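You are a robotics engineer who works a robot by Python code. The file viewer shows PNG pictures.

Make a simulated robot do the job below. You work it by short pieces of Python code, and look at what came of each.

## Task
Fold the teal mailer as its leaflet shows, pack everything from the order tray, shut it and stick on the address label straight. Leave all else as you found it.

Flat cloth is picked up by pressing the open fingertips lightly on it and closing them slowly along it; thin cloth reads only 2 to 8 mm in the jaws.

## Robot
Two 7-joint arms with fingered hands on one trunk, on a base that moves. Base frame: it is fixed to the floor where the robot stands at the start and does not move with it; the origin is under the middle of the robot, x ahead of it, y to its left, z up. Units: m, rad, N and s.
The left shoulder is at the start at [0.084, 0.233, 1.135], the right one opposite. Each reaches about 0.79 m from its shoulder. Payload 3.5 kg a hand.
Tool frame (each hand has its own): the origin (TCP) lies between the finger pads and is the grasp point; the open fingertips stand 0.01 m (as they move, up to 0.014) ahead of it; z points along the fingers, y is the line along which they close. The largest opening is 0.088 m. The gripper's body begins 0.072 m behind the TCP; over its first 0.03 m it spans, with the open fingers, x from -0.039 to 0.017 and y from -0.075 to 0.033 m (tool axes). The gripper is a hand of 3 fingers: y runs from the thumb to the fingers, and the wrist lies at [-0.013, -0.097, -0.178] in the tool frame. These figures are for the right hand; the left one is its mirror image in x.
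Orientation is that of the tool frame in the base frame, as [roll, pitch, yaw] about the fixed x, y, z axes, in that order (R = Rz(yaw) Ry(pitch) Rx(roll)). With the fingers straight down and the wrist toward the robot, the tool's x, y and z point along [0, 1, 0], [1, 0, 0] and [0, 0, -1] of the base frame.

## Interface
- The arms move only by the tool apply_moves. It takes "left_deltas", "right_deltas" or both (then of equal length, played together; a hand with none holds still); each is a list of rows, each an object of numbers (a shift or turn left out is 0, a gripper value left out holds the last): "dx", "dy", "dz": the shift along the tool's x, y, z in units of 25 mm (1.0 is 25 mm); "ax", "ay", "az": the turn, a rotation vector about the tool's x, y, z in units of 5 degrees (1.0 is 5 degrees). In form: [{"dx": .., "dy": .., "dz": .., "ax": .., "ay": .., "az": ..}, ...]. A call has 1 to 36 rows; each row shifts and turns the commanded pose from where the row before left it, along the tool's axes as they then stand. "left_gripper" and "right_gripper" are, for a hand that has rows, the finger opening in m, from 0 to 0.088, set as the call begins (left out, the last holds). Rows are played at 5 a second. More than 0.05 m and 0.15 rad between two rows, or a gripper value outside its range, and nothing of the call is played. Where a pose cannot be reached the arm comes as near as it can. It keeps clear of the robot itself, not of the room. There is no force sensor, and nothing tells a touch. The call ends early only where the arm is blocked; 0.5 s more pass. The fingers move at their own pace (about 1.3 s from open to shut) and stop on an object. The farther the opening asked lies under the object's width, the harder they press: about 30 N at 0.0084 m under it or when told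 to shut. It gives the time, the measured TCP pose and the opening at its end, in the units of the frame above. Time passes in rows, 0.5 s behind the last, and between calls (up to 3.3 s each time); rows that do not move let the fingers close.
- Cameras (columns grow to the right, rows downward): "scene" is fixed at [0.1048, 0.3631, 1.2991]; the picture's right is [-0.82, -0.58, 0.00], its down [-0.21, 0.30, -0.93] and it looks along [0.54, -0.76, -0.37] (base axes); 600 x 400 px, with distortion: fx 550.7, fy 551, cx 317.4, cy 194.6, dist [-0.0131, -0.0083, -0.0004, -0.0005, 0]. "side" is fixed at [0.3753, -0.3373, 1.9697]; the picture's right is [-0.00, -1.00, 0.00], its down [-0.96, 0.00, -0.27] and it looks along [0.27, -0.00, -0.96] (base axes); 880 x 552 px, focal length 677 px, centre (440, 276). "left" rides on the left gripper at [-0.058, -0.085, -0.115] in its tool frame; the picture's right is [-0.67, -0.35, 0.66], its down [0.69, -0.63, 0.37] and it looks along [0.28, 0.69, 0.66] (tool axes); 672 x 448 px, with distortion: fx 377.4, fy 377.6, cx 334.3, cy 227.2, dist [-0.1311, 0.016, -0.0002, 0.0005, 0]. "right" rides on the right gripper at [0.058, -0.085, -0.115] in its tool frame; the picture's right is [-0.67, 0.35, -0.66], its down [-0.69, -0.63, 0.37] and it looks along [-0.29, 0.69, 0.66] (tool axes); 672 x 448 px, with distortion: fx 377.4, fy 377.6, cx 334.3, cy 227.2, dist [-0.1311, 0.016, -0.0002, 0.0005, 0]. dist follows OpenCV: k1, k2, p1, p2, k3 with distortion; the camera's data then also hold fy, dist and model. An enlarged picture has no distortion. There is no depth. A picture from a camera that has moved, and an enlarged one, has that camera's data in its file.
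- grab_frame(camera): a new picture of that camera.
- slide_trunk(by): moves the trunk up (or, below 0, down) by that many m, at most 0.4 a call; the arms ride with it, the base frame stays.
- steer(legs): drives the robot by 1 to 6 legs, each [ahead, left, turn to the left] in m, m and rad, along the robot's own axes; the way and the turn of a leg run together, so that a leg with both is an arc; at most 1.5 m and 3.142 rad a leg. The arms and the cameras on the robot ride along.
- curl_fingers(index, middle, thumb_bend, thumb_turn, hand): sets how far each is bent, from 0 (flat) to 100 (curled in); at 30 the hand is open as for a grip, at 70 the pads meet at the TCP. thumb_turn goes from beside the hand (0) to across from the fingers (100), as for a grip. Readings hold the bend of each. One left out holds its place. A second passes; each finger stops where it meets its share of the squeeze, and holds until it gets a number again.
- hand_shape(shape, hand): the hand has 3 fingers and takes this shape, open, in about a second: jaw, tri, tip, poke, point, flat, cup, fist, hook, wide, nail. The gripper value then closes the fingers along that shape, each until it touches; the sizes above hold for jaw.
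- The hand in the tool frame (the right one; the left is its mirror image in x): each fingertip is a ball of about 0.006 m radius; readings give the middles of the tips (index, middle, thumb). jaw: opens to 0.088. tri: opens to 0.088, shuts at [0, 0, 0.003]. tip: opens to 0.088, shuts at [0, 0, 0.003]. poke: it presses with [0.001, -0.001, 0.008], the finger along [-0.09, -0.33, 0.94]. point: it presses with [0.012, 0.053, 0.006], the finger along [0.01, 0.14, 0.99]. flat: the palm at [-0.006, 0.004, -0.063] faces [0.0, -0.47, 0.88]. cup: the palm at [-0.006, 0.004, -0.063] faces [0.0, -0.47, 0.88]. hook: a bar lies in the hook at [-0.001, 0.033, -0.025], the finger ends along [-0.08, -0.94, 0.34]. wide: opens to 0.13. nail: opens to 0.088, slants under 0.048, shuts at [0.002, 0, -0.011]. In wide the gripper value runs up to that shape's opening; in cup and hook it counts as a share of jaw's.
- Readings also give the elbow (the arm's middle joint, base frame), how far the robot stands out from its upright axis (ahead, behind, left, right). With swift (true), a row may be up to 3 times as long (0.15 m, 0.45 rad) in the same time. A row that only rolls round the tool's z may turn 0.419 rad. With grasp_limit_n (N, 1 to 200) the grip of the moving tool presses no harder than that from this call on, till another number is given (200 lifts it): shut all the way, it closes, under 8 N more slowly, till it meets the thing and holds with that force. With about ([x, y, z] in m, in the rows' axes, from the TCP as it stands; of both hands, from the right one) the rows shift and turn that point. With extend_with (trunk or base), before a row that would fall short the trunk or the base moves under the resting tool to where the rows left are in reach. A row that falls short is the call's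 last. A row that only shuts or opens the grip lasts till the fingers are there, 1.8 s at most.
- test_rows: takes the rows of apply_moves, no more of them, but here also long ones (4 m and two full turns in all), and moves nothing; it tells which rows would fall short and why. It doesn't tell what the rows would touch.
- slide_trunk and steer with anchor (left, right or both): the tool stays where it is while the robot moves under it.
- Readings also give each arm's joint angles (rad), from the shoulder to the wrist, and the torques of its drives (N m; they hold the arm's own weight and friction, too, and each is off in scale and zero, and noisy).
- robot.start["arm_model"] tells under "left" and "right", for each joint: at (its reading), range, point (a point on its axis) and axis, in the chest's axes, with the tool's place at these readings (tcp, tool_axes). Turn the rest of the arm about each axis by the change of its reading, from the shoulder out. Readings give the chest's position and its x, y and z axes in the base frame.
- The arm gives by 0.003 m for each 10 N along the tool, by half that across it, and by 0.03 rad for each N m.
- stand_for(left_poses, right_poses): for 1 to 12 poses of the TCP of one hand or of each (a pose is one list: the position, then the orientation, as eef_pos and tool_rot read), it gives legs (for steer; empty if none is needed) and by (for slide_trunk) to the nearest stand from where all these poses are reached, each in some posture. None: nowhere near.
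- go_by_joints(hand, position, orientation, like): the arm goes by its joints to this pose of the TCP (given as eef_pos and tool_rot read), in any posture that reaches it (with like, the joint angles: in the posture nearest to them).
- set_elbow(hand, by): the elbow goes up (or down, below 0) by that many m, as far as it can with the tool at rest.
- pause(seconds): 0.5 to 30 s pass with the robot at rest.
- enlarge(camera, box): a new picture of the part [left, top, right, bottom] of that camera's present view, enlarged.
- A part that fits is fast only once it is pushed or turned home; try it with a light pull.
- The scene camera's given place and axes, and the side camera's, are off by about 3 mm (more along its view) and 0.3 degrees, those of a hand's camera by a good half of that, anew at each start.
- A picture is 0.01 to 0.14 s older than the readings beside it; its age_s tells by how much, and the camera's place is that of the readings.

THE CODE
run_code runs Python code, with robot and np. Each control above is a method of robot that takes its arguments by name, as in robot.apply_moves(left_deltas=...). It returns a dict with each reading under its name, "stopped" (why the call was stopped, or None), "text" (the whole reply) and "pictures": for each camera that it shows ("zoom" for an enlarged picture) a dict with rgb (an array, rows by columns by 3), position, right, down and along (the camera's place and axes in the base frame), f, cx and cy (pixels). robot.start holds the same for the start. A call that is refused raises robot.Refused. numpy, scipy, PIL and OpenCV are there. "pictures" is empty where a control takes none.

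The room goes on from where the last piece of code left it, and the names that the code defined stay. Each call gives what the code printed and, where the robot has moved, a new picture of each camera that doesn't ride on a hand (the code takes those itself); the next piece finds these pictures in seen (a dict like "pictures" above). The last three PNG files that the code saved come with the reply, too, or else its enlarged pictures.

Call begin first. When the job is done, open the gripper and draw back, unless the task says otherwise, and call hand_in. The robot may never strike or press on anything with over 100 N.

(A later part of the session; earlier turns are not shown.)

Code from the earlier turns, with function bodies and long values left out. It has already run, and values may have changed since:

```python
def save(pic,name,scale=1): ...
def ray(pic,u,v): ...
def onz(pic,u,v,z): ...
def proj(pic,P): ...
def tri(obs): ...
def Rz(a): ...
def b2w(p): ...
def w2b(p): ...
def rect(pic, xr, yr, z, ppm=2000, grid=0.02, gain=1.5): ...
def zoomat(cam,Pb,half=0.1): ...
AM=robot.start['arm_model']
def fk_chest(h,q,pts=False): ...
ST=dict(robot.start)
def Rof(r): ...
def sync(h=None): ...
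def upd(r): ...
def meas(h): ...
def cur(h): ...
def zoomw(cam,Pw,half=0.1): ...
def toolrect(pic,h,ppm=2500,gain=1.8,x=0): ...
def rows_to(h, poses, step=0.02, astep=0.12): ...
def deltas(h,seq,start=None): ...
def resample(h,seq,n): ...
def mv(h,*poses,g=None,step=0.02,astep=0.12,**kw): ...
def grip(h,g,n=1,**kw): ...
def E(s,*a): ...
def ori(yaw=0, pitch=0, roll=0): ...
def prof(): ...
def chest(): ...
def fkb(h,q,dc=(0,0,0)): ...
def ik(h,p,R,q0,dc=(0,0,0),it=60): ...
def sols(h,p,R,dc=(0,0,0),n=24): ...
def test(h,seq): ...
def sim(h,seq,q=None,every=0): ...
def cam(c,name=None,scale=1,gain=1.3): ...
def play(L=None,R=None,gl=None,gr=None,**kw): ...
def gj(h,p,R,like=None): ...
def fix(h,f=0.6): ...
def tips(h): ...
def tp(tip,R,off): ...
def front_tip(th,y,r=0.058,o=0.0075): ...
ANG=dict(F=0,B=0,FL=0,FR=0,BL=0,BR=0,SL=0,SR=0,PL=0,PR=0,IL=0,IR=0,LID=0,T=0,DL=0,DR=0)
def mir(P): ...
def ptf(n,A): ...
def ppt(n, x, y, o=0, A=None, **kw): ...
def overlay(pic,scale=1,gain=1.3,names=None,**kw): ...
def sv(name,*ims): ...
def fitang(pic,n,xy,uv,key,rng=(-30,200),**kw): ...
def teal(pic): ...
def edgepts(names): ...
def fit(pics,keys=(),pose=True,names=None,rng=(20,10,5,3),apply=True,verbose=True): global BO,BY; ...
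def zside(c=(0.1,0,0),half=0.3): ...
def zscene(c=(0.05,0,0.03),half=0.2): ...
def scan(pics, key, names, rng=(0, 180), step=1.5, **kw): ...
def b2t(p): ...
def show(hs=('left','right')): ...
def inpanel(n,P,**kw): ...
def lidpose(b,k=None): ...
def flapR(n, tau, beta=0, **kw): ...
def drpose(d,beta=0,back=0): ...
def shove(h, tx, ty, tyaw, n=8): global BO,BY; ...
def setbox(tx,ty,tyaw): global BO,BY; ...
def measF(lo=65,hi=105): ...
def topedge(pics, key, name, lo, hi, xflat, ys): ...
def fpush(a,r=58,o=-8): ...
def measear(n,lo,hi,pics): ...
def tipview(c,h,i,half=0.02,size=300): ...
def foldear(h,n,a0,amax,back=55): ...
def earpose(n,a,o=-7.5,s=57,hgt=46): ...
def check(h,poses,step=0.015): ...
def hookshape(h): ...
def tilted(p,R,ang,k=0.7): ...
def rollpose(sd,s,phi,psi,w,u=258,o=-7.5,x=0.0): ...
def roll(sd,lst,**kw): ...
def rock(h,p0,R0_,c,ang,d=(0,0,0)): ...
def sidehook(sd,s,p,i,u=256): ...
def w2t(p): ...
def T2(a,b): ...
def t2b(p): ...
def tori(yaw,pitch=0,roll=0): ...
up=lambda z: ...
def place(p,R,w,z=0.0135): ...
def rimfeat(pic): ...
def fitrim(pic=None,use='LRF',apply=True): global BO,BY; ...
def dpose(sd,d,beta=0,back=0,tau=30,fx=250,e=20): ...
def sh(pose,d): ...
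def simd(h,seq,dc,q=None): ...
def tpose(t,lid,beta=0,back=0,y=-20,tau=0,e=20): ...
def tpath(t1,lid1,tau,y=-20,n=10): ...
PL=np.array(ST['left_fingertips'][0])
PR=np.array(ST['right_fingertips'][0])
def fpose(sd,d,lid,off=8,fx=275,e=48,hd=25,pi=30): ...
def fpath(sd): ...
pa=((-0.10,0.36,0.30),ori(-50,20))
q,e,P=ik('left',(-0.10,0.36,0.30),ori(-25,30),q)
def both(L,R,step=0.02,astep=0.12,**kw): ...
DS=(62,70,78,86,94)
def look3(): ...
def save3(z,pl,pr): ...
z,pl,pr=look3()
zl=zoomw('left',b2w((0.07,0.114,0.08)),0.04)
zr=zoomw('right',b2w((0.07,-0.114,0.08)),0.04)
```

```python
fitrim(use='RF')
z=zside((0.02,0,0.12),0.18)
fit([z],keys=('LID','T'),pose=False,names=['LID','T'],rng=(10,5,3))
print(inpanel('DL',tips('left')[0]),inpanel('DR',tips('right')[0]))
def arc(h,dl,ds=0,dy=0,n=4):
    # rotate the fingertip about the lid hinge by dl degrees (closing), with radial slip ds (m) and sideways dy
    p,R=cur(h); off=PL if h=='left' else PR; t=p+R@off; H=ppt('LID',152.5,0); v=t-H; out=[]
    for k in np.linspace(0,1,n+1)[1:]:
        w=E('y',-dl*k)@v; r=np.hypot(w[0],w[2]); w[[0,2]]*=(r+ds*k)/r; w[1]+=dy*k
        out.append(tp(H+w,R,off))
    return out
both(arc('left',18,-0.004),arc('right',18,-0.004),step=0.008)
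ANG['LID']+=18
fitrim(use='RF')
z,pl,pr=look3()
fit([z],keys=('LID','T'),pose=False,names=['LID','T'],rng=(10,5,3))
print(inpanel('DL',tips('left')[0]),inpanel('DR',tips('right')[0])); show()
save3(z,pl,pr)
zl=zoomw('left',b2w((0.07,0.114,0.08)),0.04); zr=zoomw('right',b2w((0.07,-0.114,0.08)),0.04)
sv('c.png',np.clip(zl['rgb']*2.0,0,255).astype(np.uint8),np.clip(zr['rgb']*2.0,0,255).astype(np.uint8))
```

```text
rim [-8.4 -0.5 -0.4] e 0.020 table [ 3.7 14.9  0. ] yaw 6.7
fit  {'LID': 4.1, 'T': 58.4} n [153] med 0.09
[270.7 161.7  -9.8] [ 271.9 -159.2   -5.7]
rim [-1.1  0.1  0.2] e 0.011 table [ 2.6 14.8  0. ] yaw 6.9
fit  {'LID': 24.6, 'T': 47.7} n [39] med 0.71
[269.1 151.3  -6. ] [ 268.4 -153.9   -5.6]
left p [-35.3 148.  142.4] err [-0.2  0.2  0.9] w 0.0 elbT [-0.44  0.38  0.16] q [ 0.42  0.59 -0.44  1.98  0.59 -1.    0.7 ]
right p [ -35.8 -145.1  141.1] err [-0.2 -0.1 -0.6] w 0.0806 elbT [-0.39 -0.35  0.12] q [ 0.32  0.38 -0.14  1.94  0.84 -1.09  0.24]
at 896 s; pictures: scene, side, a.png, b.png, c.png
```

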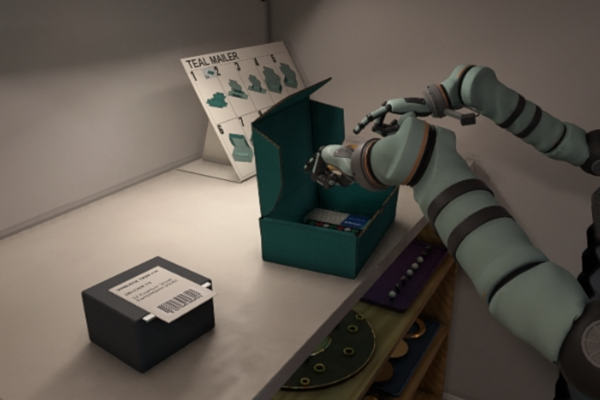

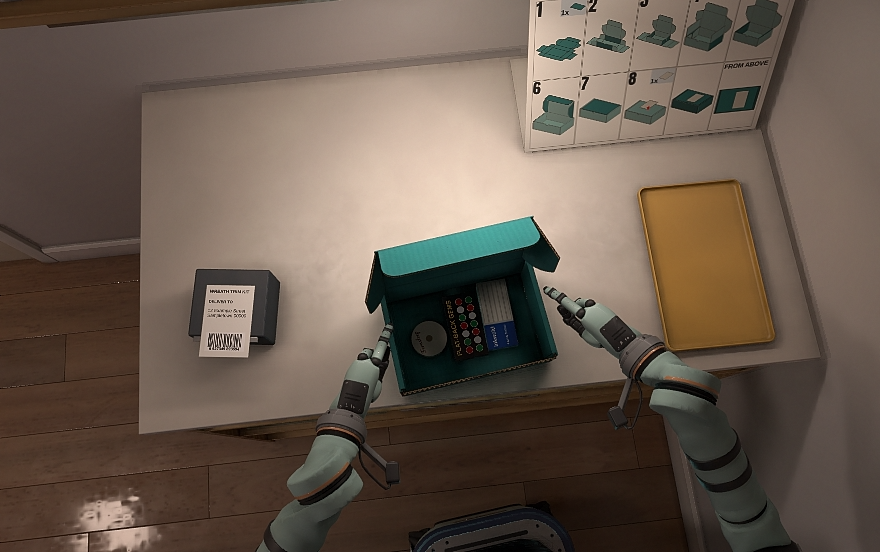

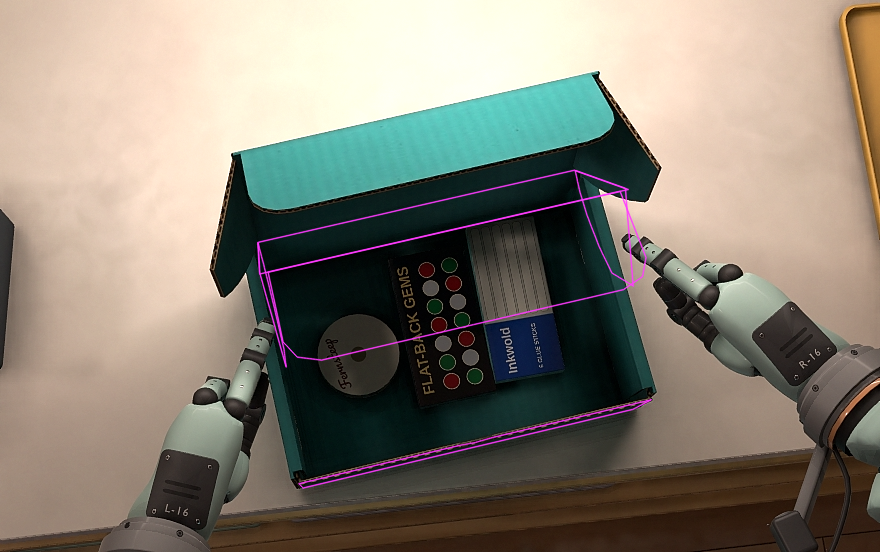

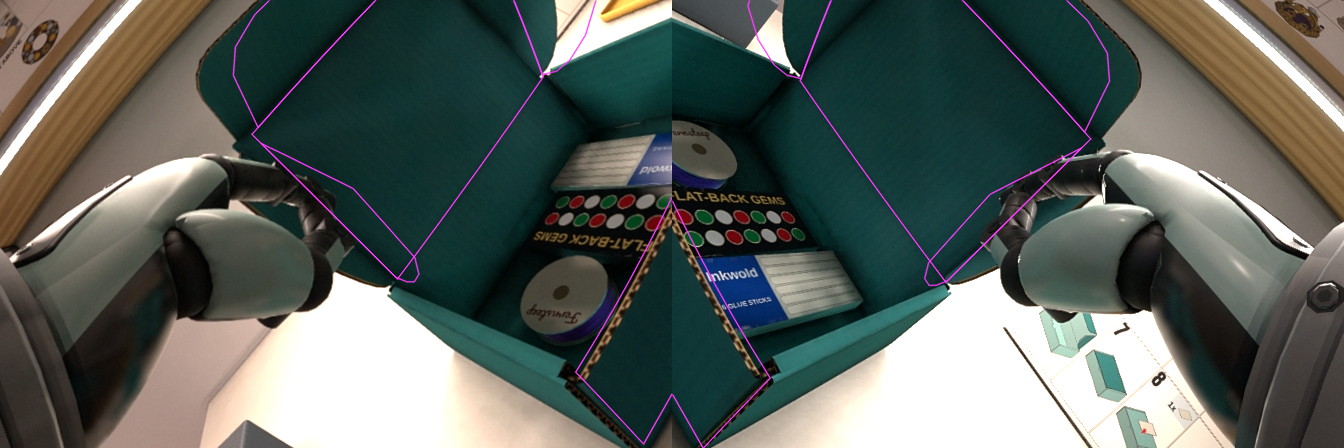

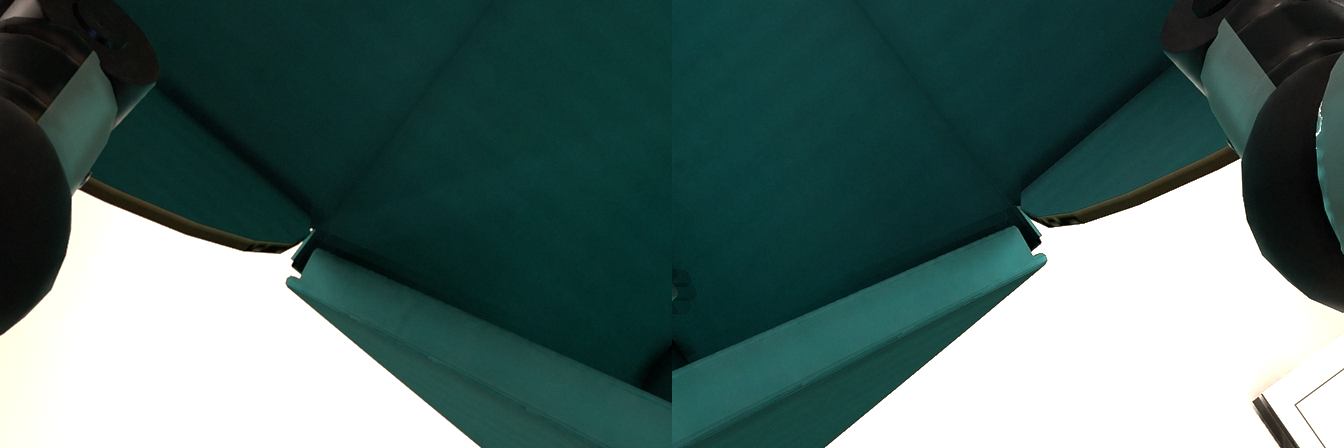

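```python
ANG.update(LID=-3,T=59,DL=60,DR=63)
both([sh(cur('left'),(-0.04,0.07,0.03))],[sh(cur('right'),(-0.04,-0.07,0.03))])
upd(robot.hand_shape(shape='jaw',hand='left')); upd(robot.hand_shape(shape='jaw',hand='right'))
play(L=[cur('left')]*8,R=[cur('right')]*8,gl=0.04,gr=0.04)
print(ST['left_fingertips'],ST['right_fingertips'])
fitrim(use='LRF')
z=zside((0.05,0,0.12),0.18); z2=zoomat('scene',(0.0,0,0.13),0.2)
fit([z],keys=('LID','T','DL','DR'),pose=False,names=['LID','T','DL','DR'],rng=(15,10,5,3))
sv('a.png',overlay(z,names=['LID','T','DL','DR','F']))
def cpose(sd,lid,lat=0,s=115,gap=0,al=25,tau=15):
    # corner grip: lat = extra outward offset of the thumb from a flap at 90 deg; gap = fingers' distance behind the lid
    h='left' if sd=='L' else 'right'; sg=1 if sd=='L' else -1
    R,_=ptf('LID',dict(ANG,LID=lid)); u=R[:,0]; n=-R[:,2]; l=np.array([0,-sg,0.])
    a,t=np.radians(al),np.radians(tau)
    z=np.cos(t)*(np.cos(a)*l-np.sin(a)*n)-np.sin(t)*u; y=np.cos(a)*n+np.sin(a)*l; Rt=np.c_[np.cross(y,z),y,z]
    T_=np.array(TIPS[h]); W=T_@Rt.T
    p=ppt('LID',152.5+s,sg*112,0,LID=lid)
    p=p+u*(-W[2]@u)+l*(-(8+lat)/1000-W[2]@l)+n*((7.5+gap)/1000-(W[:2]@n).min())
    return (p,Rt)
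TIPS={h:np.array(ST[h+'_fingertips']) for h in ('left','right')}
for sd,h in (('L','left'),('R','right')):
    p,R=cpose(sd,0); print([inpanel('LID',p+R@t,LID=0) for t in TIPS[h]])
    pa=[cpose(sd,-3,60,gap=8),cpose(sd,-3,0,gap=5)]+[cpose(sd,l,-2,s=115-l/6) for l in range(0,66,5)]
    for dc in [(0.10,0,0),(0.14,0,0)]:
        q=np.array(ST[h+'_joint angles']); rg=np.array(AM[h]['range']); m=9; m6=9; we=0
        for i,(p,R) in enumerate(rows_to(h,pa)):
            q,e,P=ik(h,p,R,q,dc=np.array(dc)*min(1,i/12)); m=min(m,np.minimum(q-rg[:,0],rg[:,1]-q).min()); m6=min(m6,abs(q[5])); we=max(we,e)
        print(h,dc,q.round(2),'elbT',b2t(P[3]).round(2),'wr',P[5].round(3),'m %.2f e %.4f m6 %.2f'%(m,we,m6))
print(chest())
```

```text
[[-0.0046, 0.0264, 0.0031], [0.0093, 0.0258, 0.0026], [0.0001, -0.0273, 0.0032]] [[0.0056, 0.0255, 0.0033], [-0.0089, 0.0267, 0.0031], [-0.0003, -0.0258, 0.0018]]
rim [-0.  -0.1  0. ] e 0.012 table [ 2.6 14.8  0. ] yaw 6.9
fit  {'LID': -2.8, 'T': 58.1, 'DL': 66.3, 'DR': 69.5} n [187] med 0.12
[array([272.1,  96.3,  -7.5]), array([258.8, 100.2,  -8.7]), array([267.5, 120. ,  40.7])]
left (0.1, 0, 0) [ 0.27  0.31 -0.11  1.5   2.32 -1.29 -0.78] elbT [-0.38  0.32  0.11] wr [-0.054  0.309  0.115] m 0.32 e 0.0001 m6 0.90
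left (0.14, 0, 0) [ 0.14  0.32 -0.12  1.66  2.29 -1.26 -0.76] elbT [-0.38  0.33  0.1 ] wr [-0.054  0.309  0.115] m 0.36 e 0.0001 m6 0.90
[array([272.8, -95.6,  -7.5]), array([258.9, -98.7, -10.3]), array([ 267.5, -120. ,   37.7])]
right (0.1, 0, 0) [ 0.31  0.2   0.16  1.41  2.31 -1.66 -0.61] elbT [-0.3  -0.3   0.11] wr [-0.053 -0.308  0.115] m 0.41 e 0.0002 m6 1.18
right (0.14, 0, 0) [ 0.18  0.2   0.14  1.58  2.32 -1.64 -0.58] elbT [-0.3 -0.3  0.1] wr [-0.053 -0.308  0.115] m 0.41 e 0.0000 m6 1.18
(array([[ 0.9986,  0.0181,  0.0488],
       [-0.0181,  0.9998, -0.0008],
       [-0.0488,  0.    ,  0.9988]]), array([-0.5812,  0.029 ,  0.3877]))
at 902 s; pictures: scene, side, a.png
```

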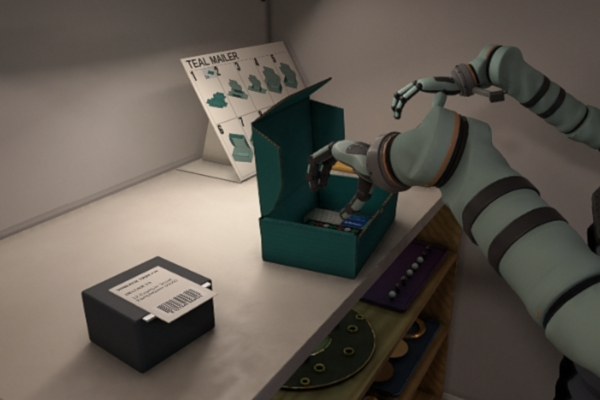

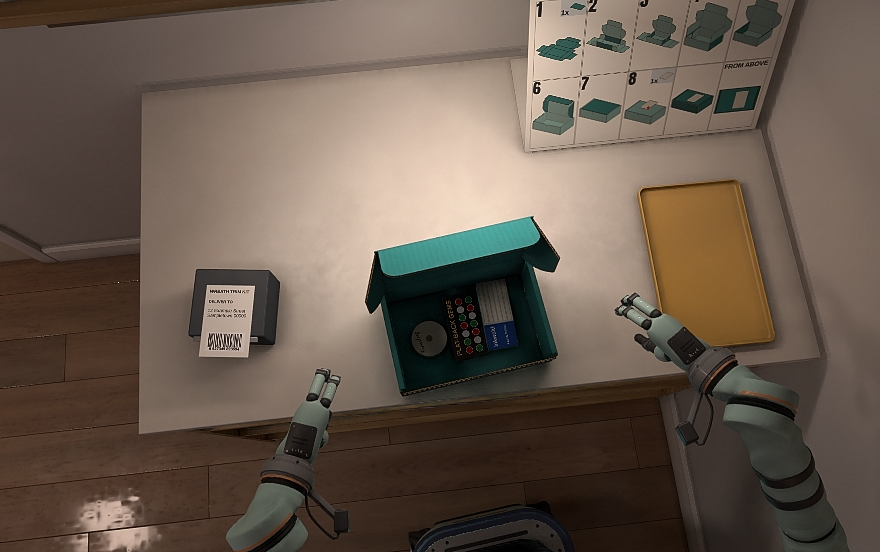

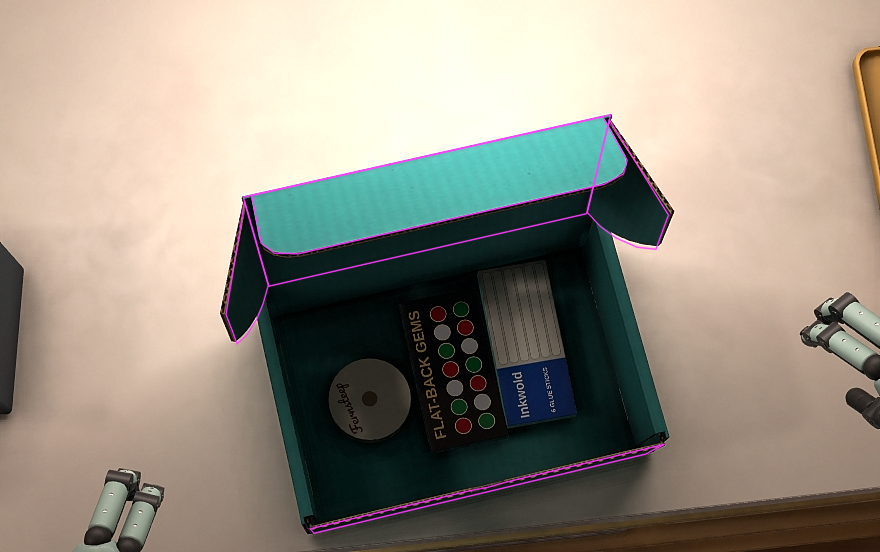

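```python
r=upd(robot.steer(legs=[[0.11,0.0,0.0]])); print(r['stopped']); sync(); print(chest()[1])
TAU=22
LA=[cpose('L',-3,95,gap=8,tau=TAU)]; RA=[cpose('R',-3,95,gap=8,tau=TAU)]
check('left',LA); check('right',RA); both(LA,RA)
fix('left'); fix('right')
both([cpose('L',-3,36,gap=6,tau=TAU)],[cpose('R',-3,36,gap=6,tau=TAU)],step=0.012)
show()
for h in ('left','right'): print([inpanel('LID',t) for t in tips(h)])
z,pl,pr=look3(); save3(z,pl,pr)
```

```text
None
[-0.4685  0.0266  0.3885]
left p [ 85.7 148.3 192.2] err [0.5 1.2 0.2] w 0.0399 elbT [-0.25  0.41  0.24] q [ 0.77  0.71 -0.48  1.24  2.39 -1.27  0.53]
right p [  85.7 -147.4  193.5] err [-0.6 -0.9  2. ] w 0.0401 elbT [-0.17 -0.36  0.23] q [ 0.76  0.6  -0.2   1.1   2.33 -1.6   0.61]
[array([272. , 133. , -14.4]), array([259.3, 138.4, -16.2]), array([268. , 157.2,  33.5])]
[array([ 274.3, -131.8,  -13.1]), array([ 260.9, -136.4,  -16.6]), array([ 269.4, -157. ,   31.7])]
at 908 s; pictures: scene, side, a.png, b.png
```

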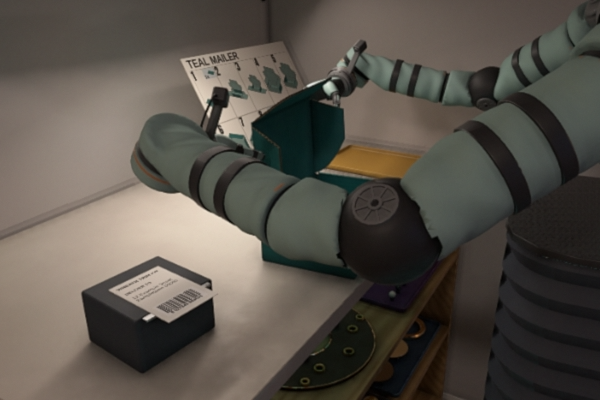

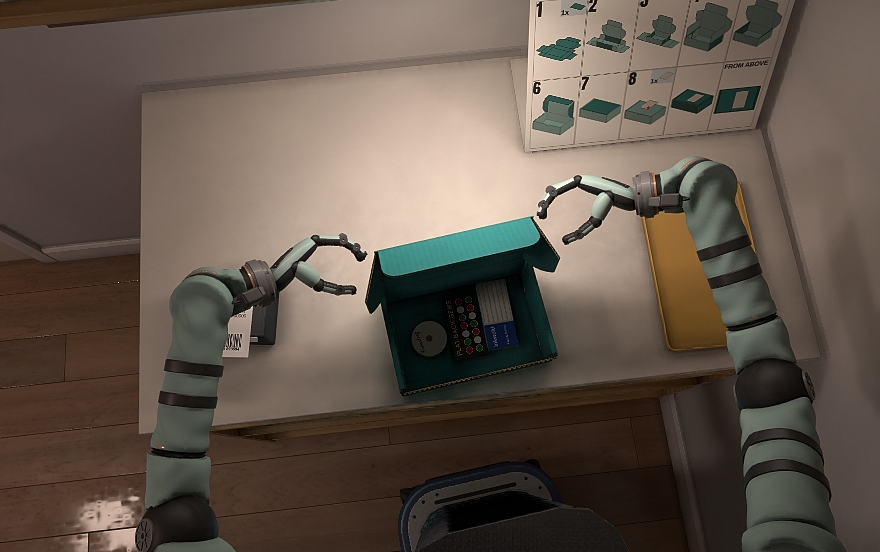

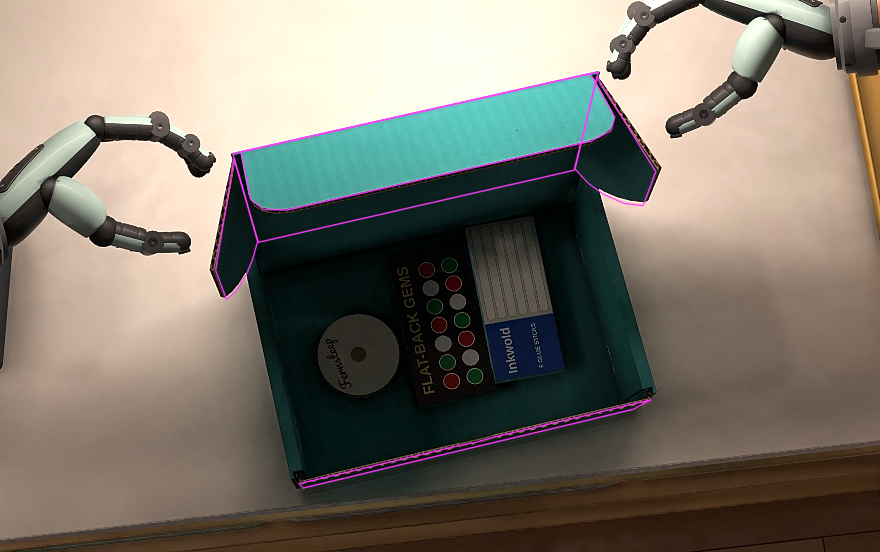

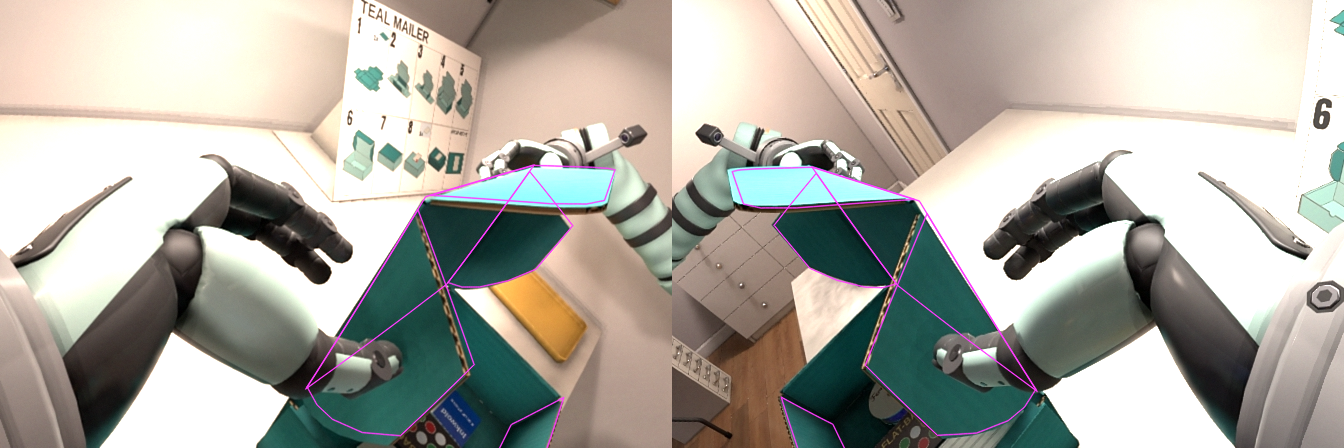

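```python
both([cpose('L',-3,12,gap=6,tau=TAU),cpose('L',0,1,gap=3,tau=TAU)],[cpose('R',-3,12,gap=6,tau=TAU),cpose('R',0,1,gap=3,tau=TAU)],step=0.005)
ANG.update(LID=0,DL=90,DR=90)
fitrim(use='RF')
z,pl,pr=look3()
fit([z],keys=('LID','T'),pose=False,names=['LID','T'],rng=(10,5,3))
fit([pl],keys=('DL',),pose=False,names=['DL'],rng=(8,4,2),apply=False); fit([pr],keys=('DR',),pose=False,names=['DR'],rng=(8,4,2),apply=False)
for h in ('left','right'): print([inpanel('LID',t) for t in tips(h)])
show(); save3(z,pl,pr)
```

```text
rim [-0.8 -0.3 -0. ] e 0.023 table [ 1.9 14.4  0. ] yaw 6.9
fit  {'LID': 0.3, 'T': 58.1} n [189] med 0.24
fit  {'DL': 80.5} n [26] med 0.68
fit  {'DR': 87.8} n [30] med 1.12
[array([271.5,  97.9, -11.3]), array([258.8, 103.3, -13. ]), array([267.5, 122.2,  36.7])]
[array([271.8, -96.6,  -9.5]), array([ 258.5, -101.2,  -13. ]), array([ 267. , -121.9,   36.4])]
left p [ 76.3 113.3 191.8] err [-0.6  0.8 -0.3] w 0.0407 elbT [-0.25  0.4   0.23] q [ 0.74  0.67 -0.49  1.33  2.29 -1.17  0.52]
right p [  75.6 -112.2  191.2] err [-2.4 -1.  -0.5] w 0.0408 elbT [-0.17 -0.35  0.21] q [ 0.71  0.56 -0.22  1.23  2.24 -1.49  0.6 ]
at 911 s; pictures: scene, side, a.png, b.png
```

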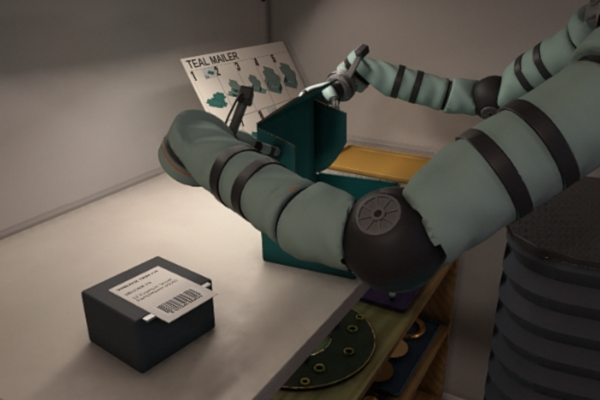

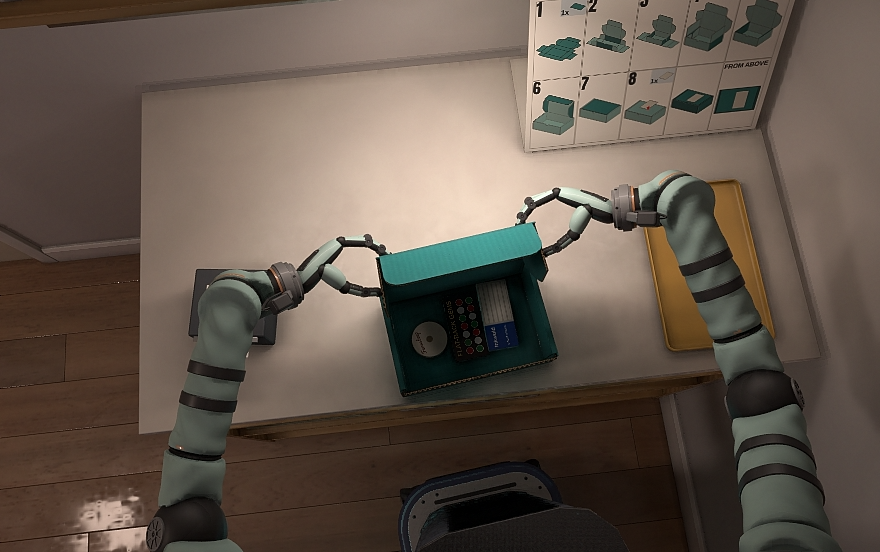

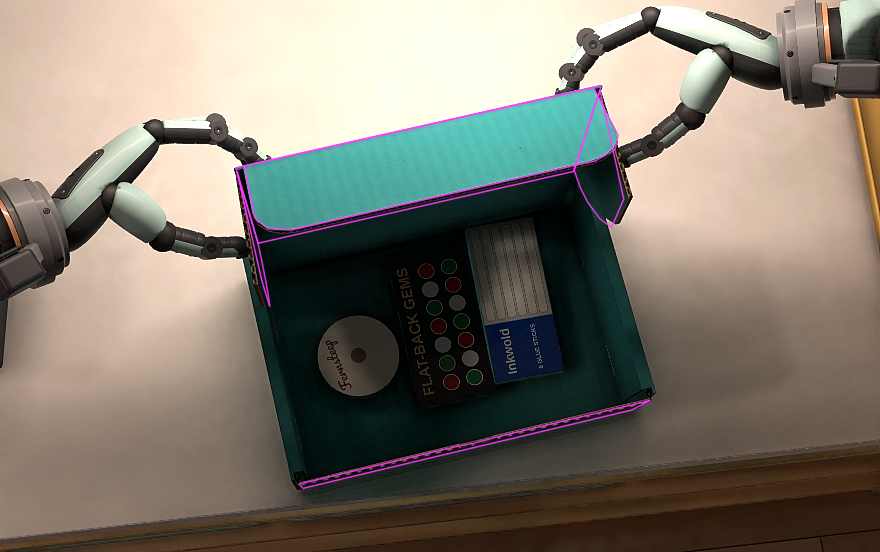

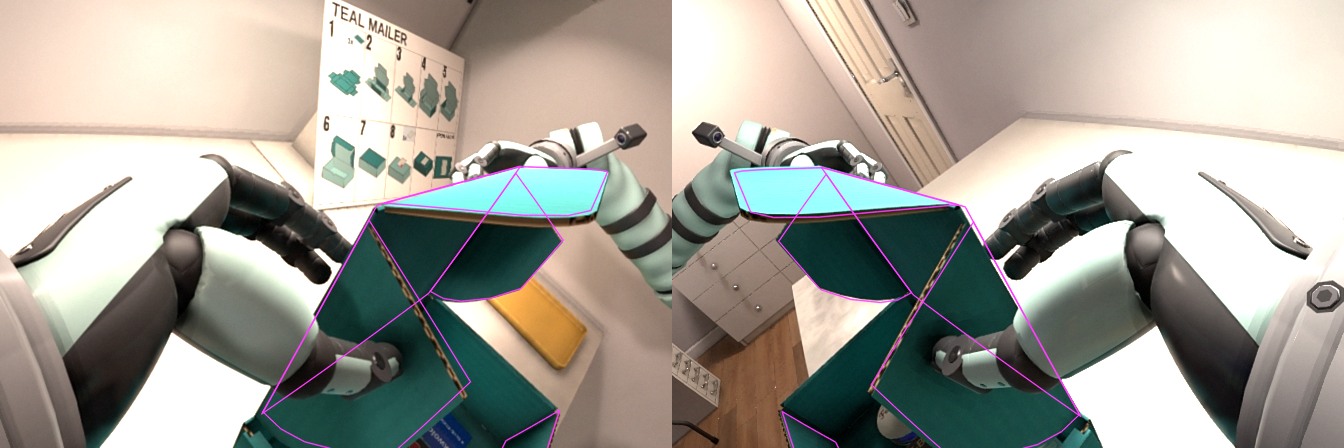

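```python
LAT=-3.5
def cpath(sd,ls,lat=None): return [cpose(sd,l,LAT if lat is None else lat,s=115-max(l,0)/6,tau=TAU) for l in ls]
both([cpose('L',0,LAT,gap=2,tau=TAU)]+cpath('L',[3,8,13,18]),[cpose('R',0,LAT,gap=2,tau=TAU)]+cpath('R',[3,8,13,18]),step=0.006)
ANG.update(LID=18,DL=92,DR=92)
fitrim(use='RF')
z,pl,pr=look3()
fit([z],keys=('LID','T'),pose=False,names=['LID','T'],rng=(10,5,3))
for h in ('left','right'): print([inpanel('LID',t) for t in tips(h)])
show(); save3(z,pl,pr)
zl=zoomw('left',b2w((0.06,0.114,0.085)),0.05); zr=zoomw('right',b2w((0.06,-0.114,0.085)),0.05)
sv('c.png',np.clip(zl['rgb']*2.0,0,255).astype(np.uint8),np.clip(zr['rgb']*2.0,0,255).astype(np.uint8))
```

```text
rim [-6.7 -0.  -0.2] e 0.032 table [-4.7 13.5  0. ] yaw 6.7
fit  {'LID': 13.9, 'T': 77.5} n [121] med 0.11
[array([269.2,  93.9,  -5.7]), array([255.6,  99.5,  -7.7]), array([260.4, 118. ,  42.7])]
[array([269.2, -93.4,  -4. ]), array([256.1, -98. ,  -8.5]), array([ 260.3, -119.1,   41.7])]
left p [ 44.1 109.3 181. ] err [-0.5  1.4  0.2] w 0.041 elbT [-0.3   0.4   0.19] q [ 0.55  0.66 -0.39  1.6   2.12 -1.    0.28]
right p [  44.4 -108.9  181.2] err [-2.  -2.1  0.4] w 0.04 elbT [-0.22 -0.36  0.16] q [ 0.5   0.5  -0.1   1.51  2.11 -1.4   0.36]
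at 913 s; pictures: scene, side, a.png, b.png, c.png
```

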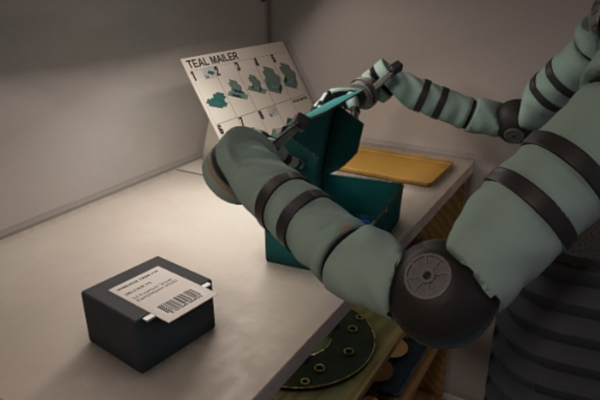

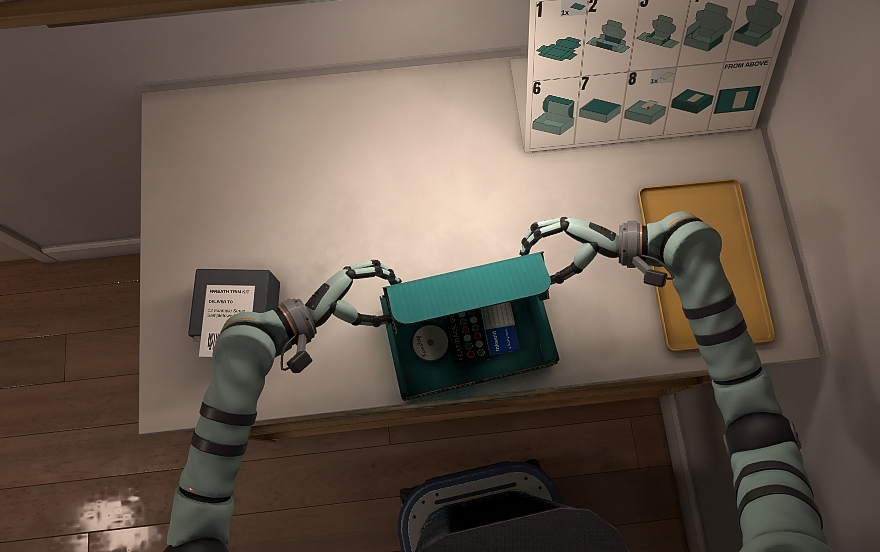

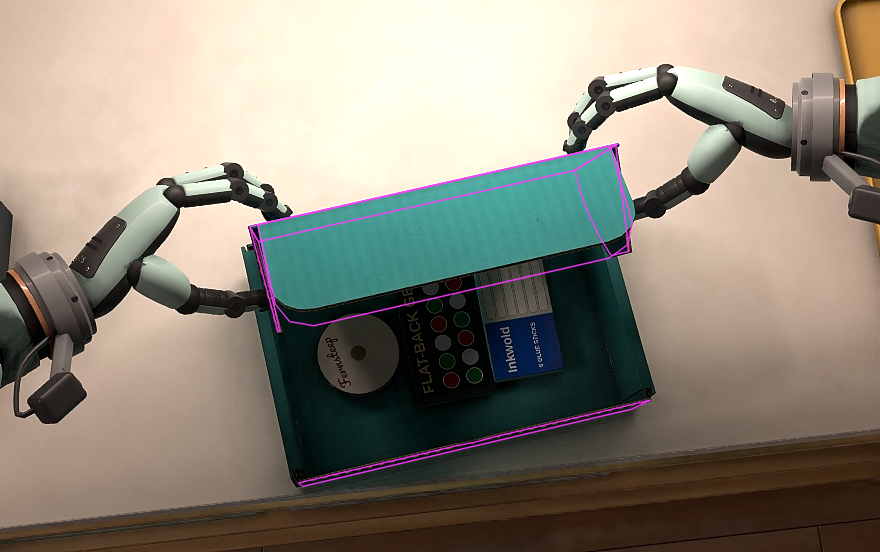

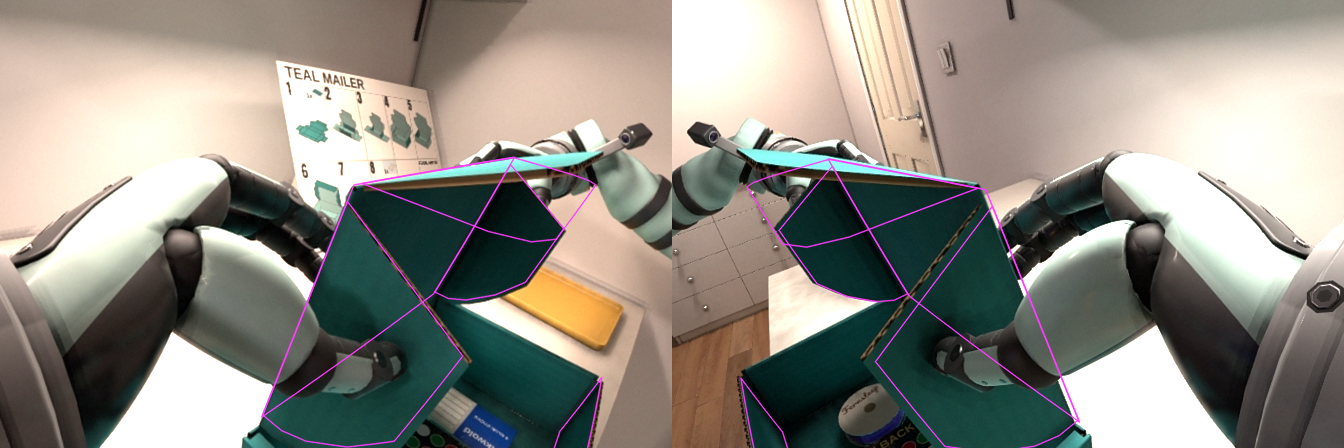

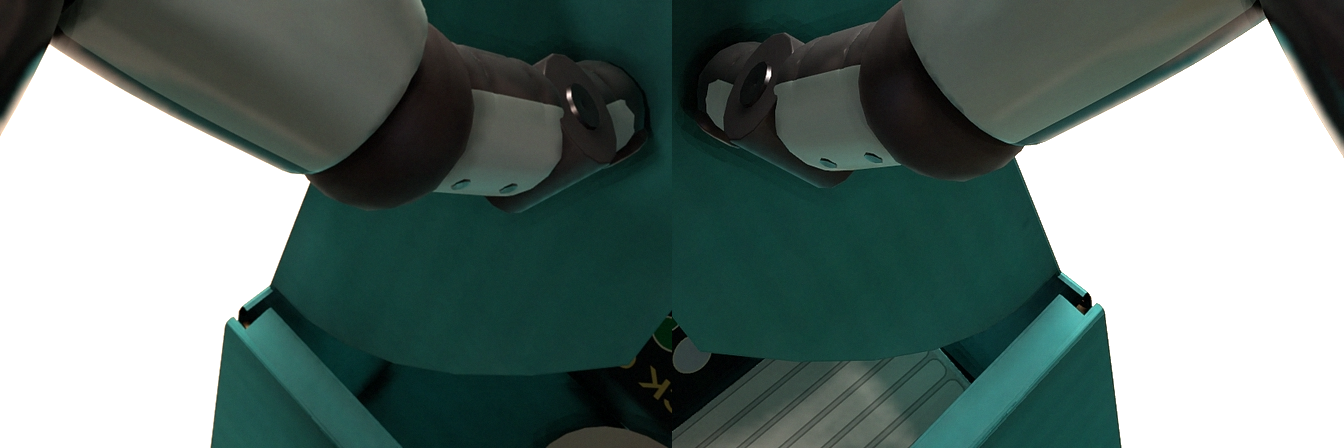

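```python
ANG.update(T=58,LID=15)
def arc2(h,dl,ds=0,dy=0,n=4,lid=None):
    # rotate the whole hand about the lid hinge by dl, sliding ds along the lid (front-loaded) and dy sideways
    p,R=cur(h); H=ppt('LID',152.5,0); u=ptf('LID',ANG)[0][:,0]; out=[]
    for k in np.linspace(0,1,n+1)[1:]:
        Q=E('y',-dl*k); out.append((H+Q@(p-H+u*ds*np.sqrt(k))+[0,dy*k,0],Q@R))
    return out
both(arc2('left',13,-0.007),arc2('right',13,-0.007),step=0.006)
ANG['LID']+=13
def stat(use='RF',names=('LID',)):
    fitrim(use=use); z,pl,pr=look3()
    fit([z],keys=('LID',),pose=False,names=['LID','T'],rng=(10,5,3))
    for h in ('left','right'): print([inpanel('LID',t) for t in tips(h)])
    show(); save3(z,pl,pr)
    zl=zoomw('left',b2w((0.04,0.114,0.085)),0.05); zr=zoomw('right',b2w((0.04,-0.114,0.085)),0.05)
    sv('c.png',np.clip(zl['rgb']*2.0,0,255).astype(np.uint8),np.clip(zr['rgb']*2.0,0,255).astype(np.uint8))
stat()
```

```text
rim [ 0.  -0.1  0. ] e 0.041 table [-4.7 13.4  0. ] yaw 6.8
fit  {'LID': 25.7} n [94] med 1.59
[array([261.5,  93.7,  -2.8]), array([249.1,  99.7,  -6.7]), array([253.7, 119.6,  42.8])]
[array([264.4, -91.7,  -3.2]), array([251.4, -96.2,  -7.9]), array([ 255.2, -117.4,   43. ])]
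left p [ 25.  109.6 164.2] err [0.1 1.7 0.9] w 0.0402 elbT [-0.33  0.39  0.16] q [ 0.42  0.6  -0.31  1.67  2.08 -0.98  0.01]
right p [  24.9 -107.2  166.2] err [-1.6 -0.4  2.6] w 0.0404 elbT [-0.26 -0.35  0.14] q [ 0.39  0.43 -0.03  1.59  2.08 -1.37  0.1 ]
at 915 s; pictures: scene, side, a.png, b.png, c.png
```

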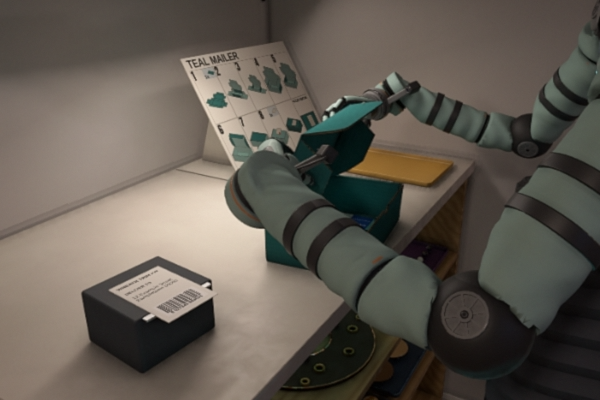

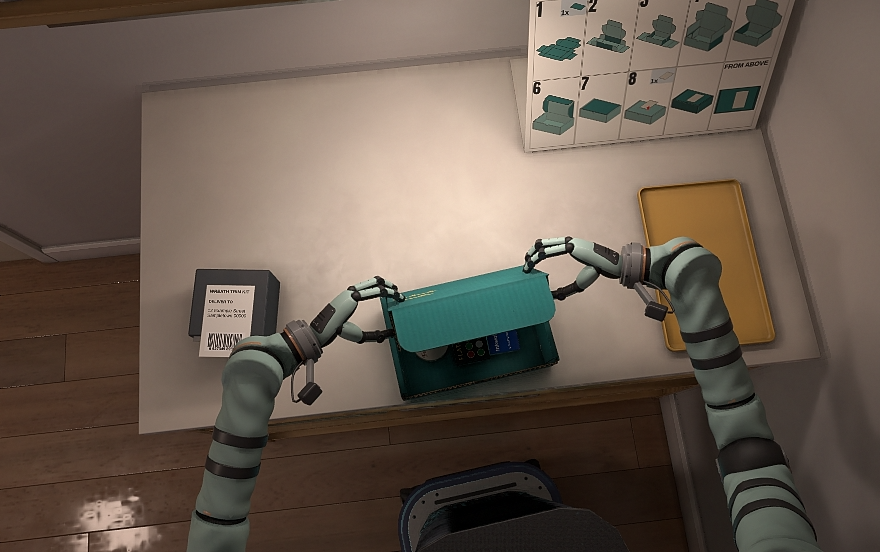

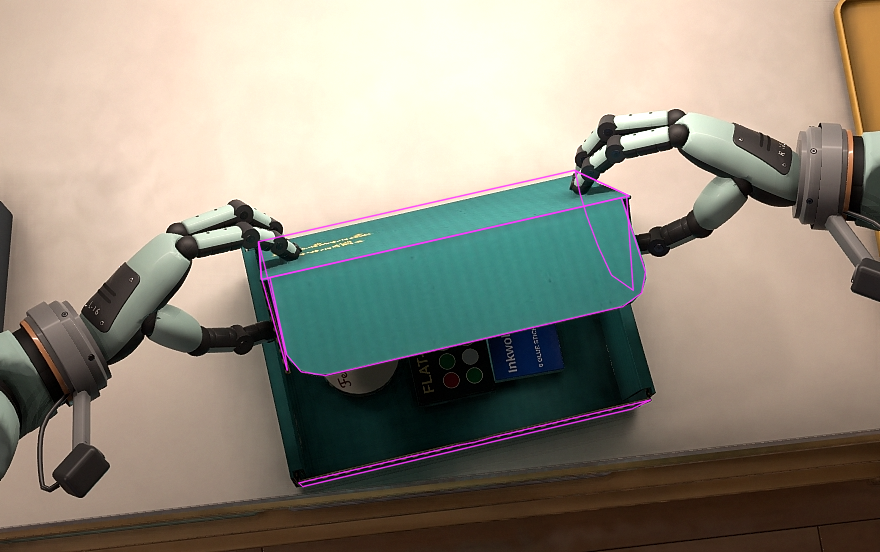

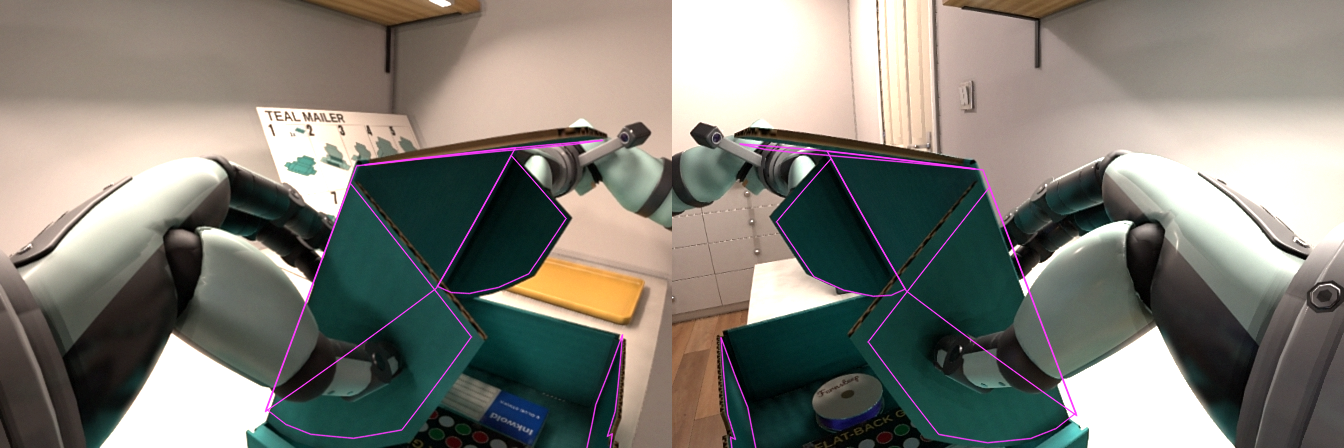

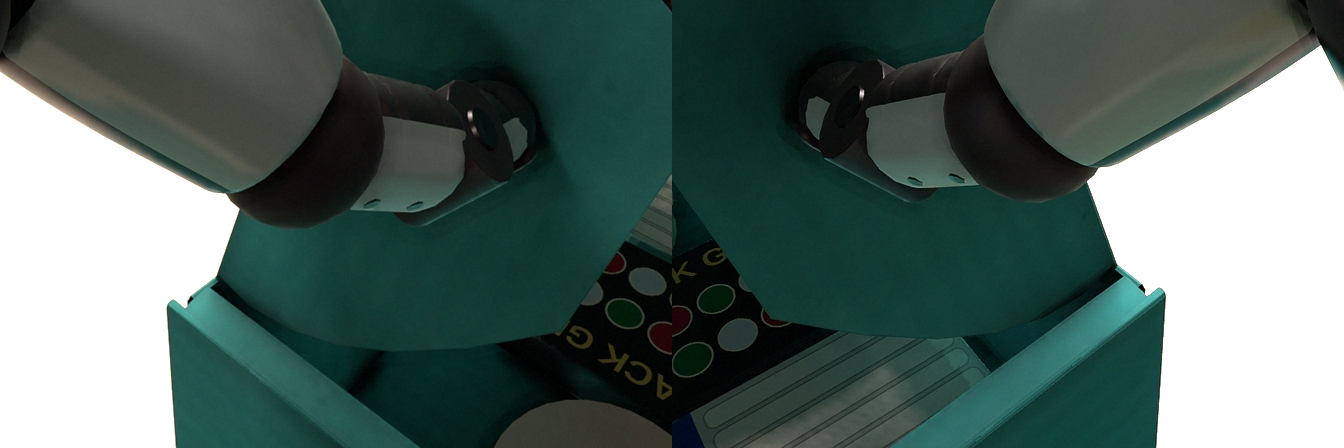

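```python
ANG['LID']=27.5
both(arc2('left',17,-0.004,0.0005),arc2('right',17,-0.004,-0.001),step=0.006)
ANG['LID']+=17
stat()
```

```text
rim [-0.5 -7.8  0.2] e 0.042 table [-4.3  5.6  0. ] yaw 6.9
fit  {'LID': 47.4} n [81] med 2.91
[array([257.5, 102.3, -12.5]), array([244.9, 108.3, -15.4]), array([253.4, 128. ,  33.7])]
[array([257.2, -86.6, -12.4]), array([243.8, -91.2, -16. ]), array([ 251.9, -112.3,   34.4])]
left p [  4.5 118.1 141.6] err [-0.7  2.   1.9] w 0.04 elbT [-0.37  0.36  0.13] q [ 0.27  0.47 -0.22  1.71  2.1  -1.01 -0.39]
right p [   5.5 -102.1  140.8] err [-0.6 -2.2  0.3] w 0.0406 elbT [-0.3  -0.33  0.12] q [ 0.28  0.3   0.07  1.63  2.1  -1.42 -0.26]
at 917 s; pictures: scene, side, a.png, b.png, c.png
```

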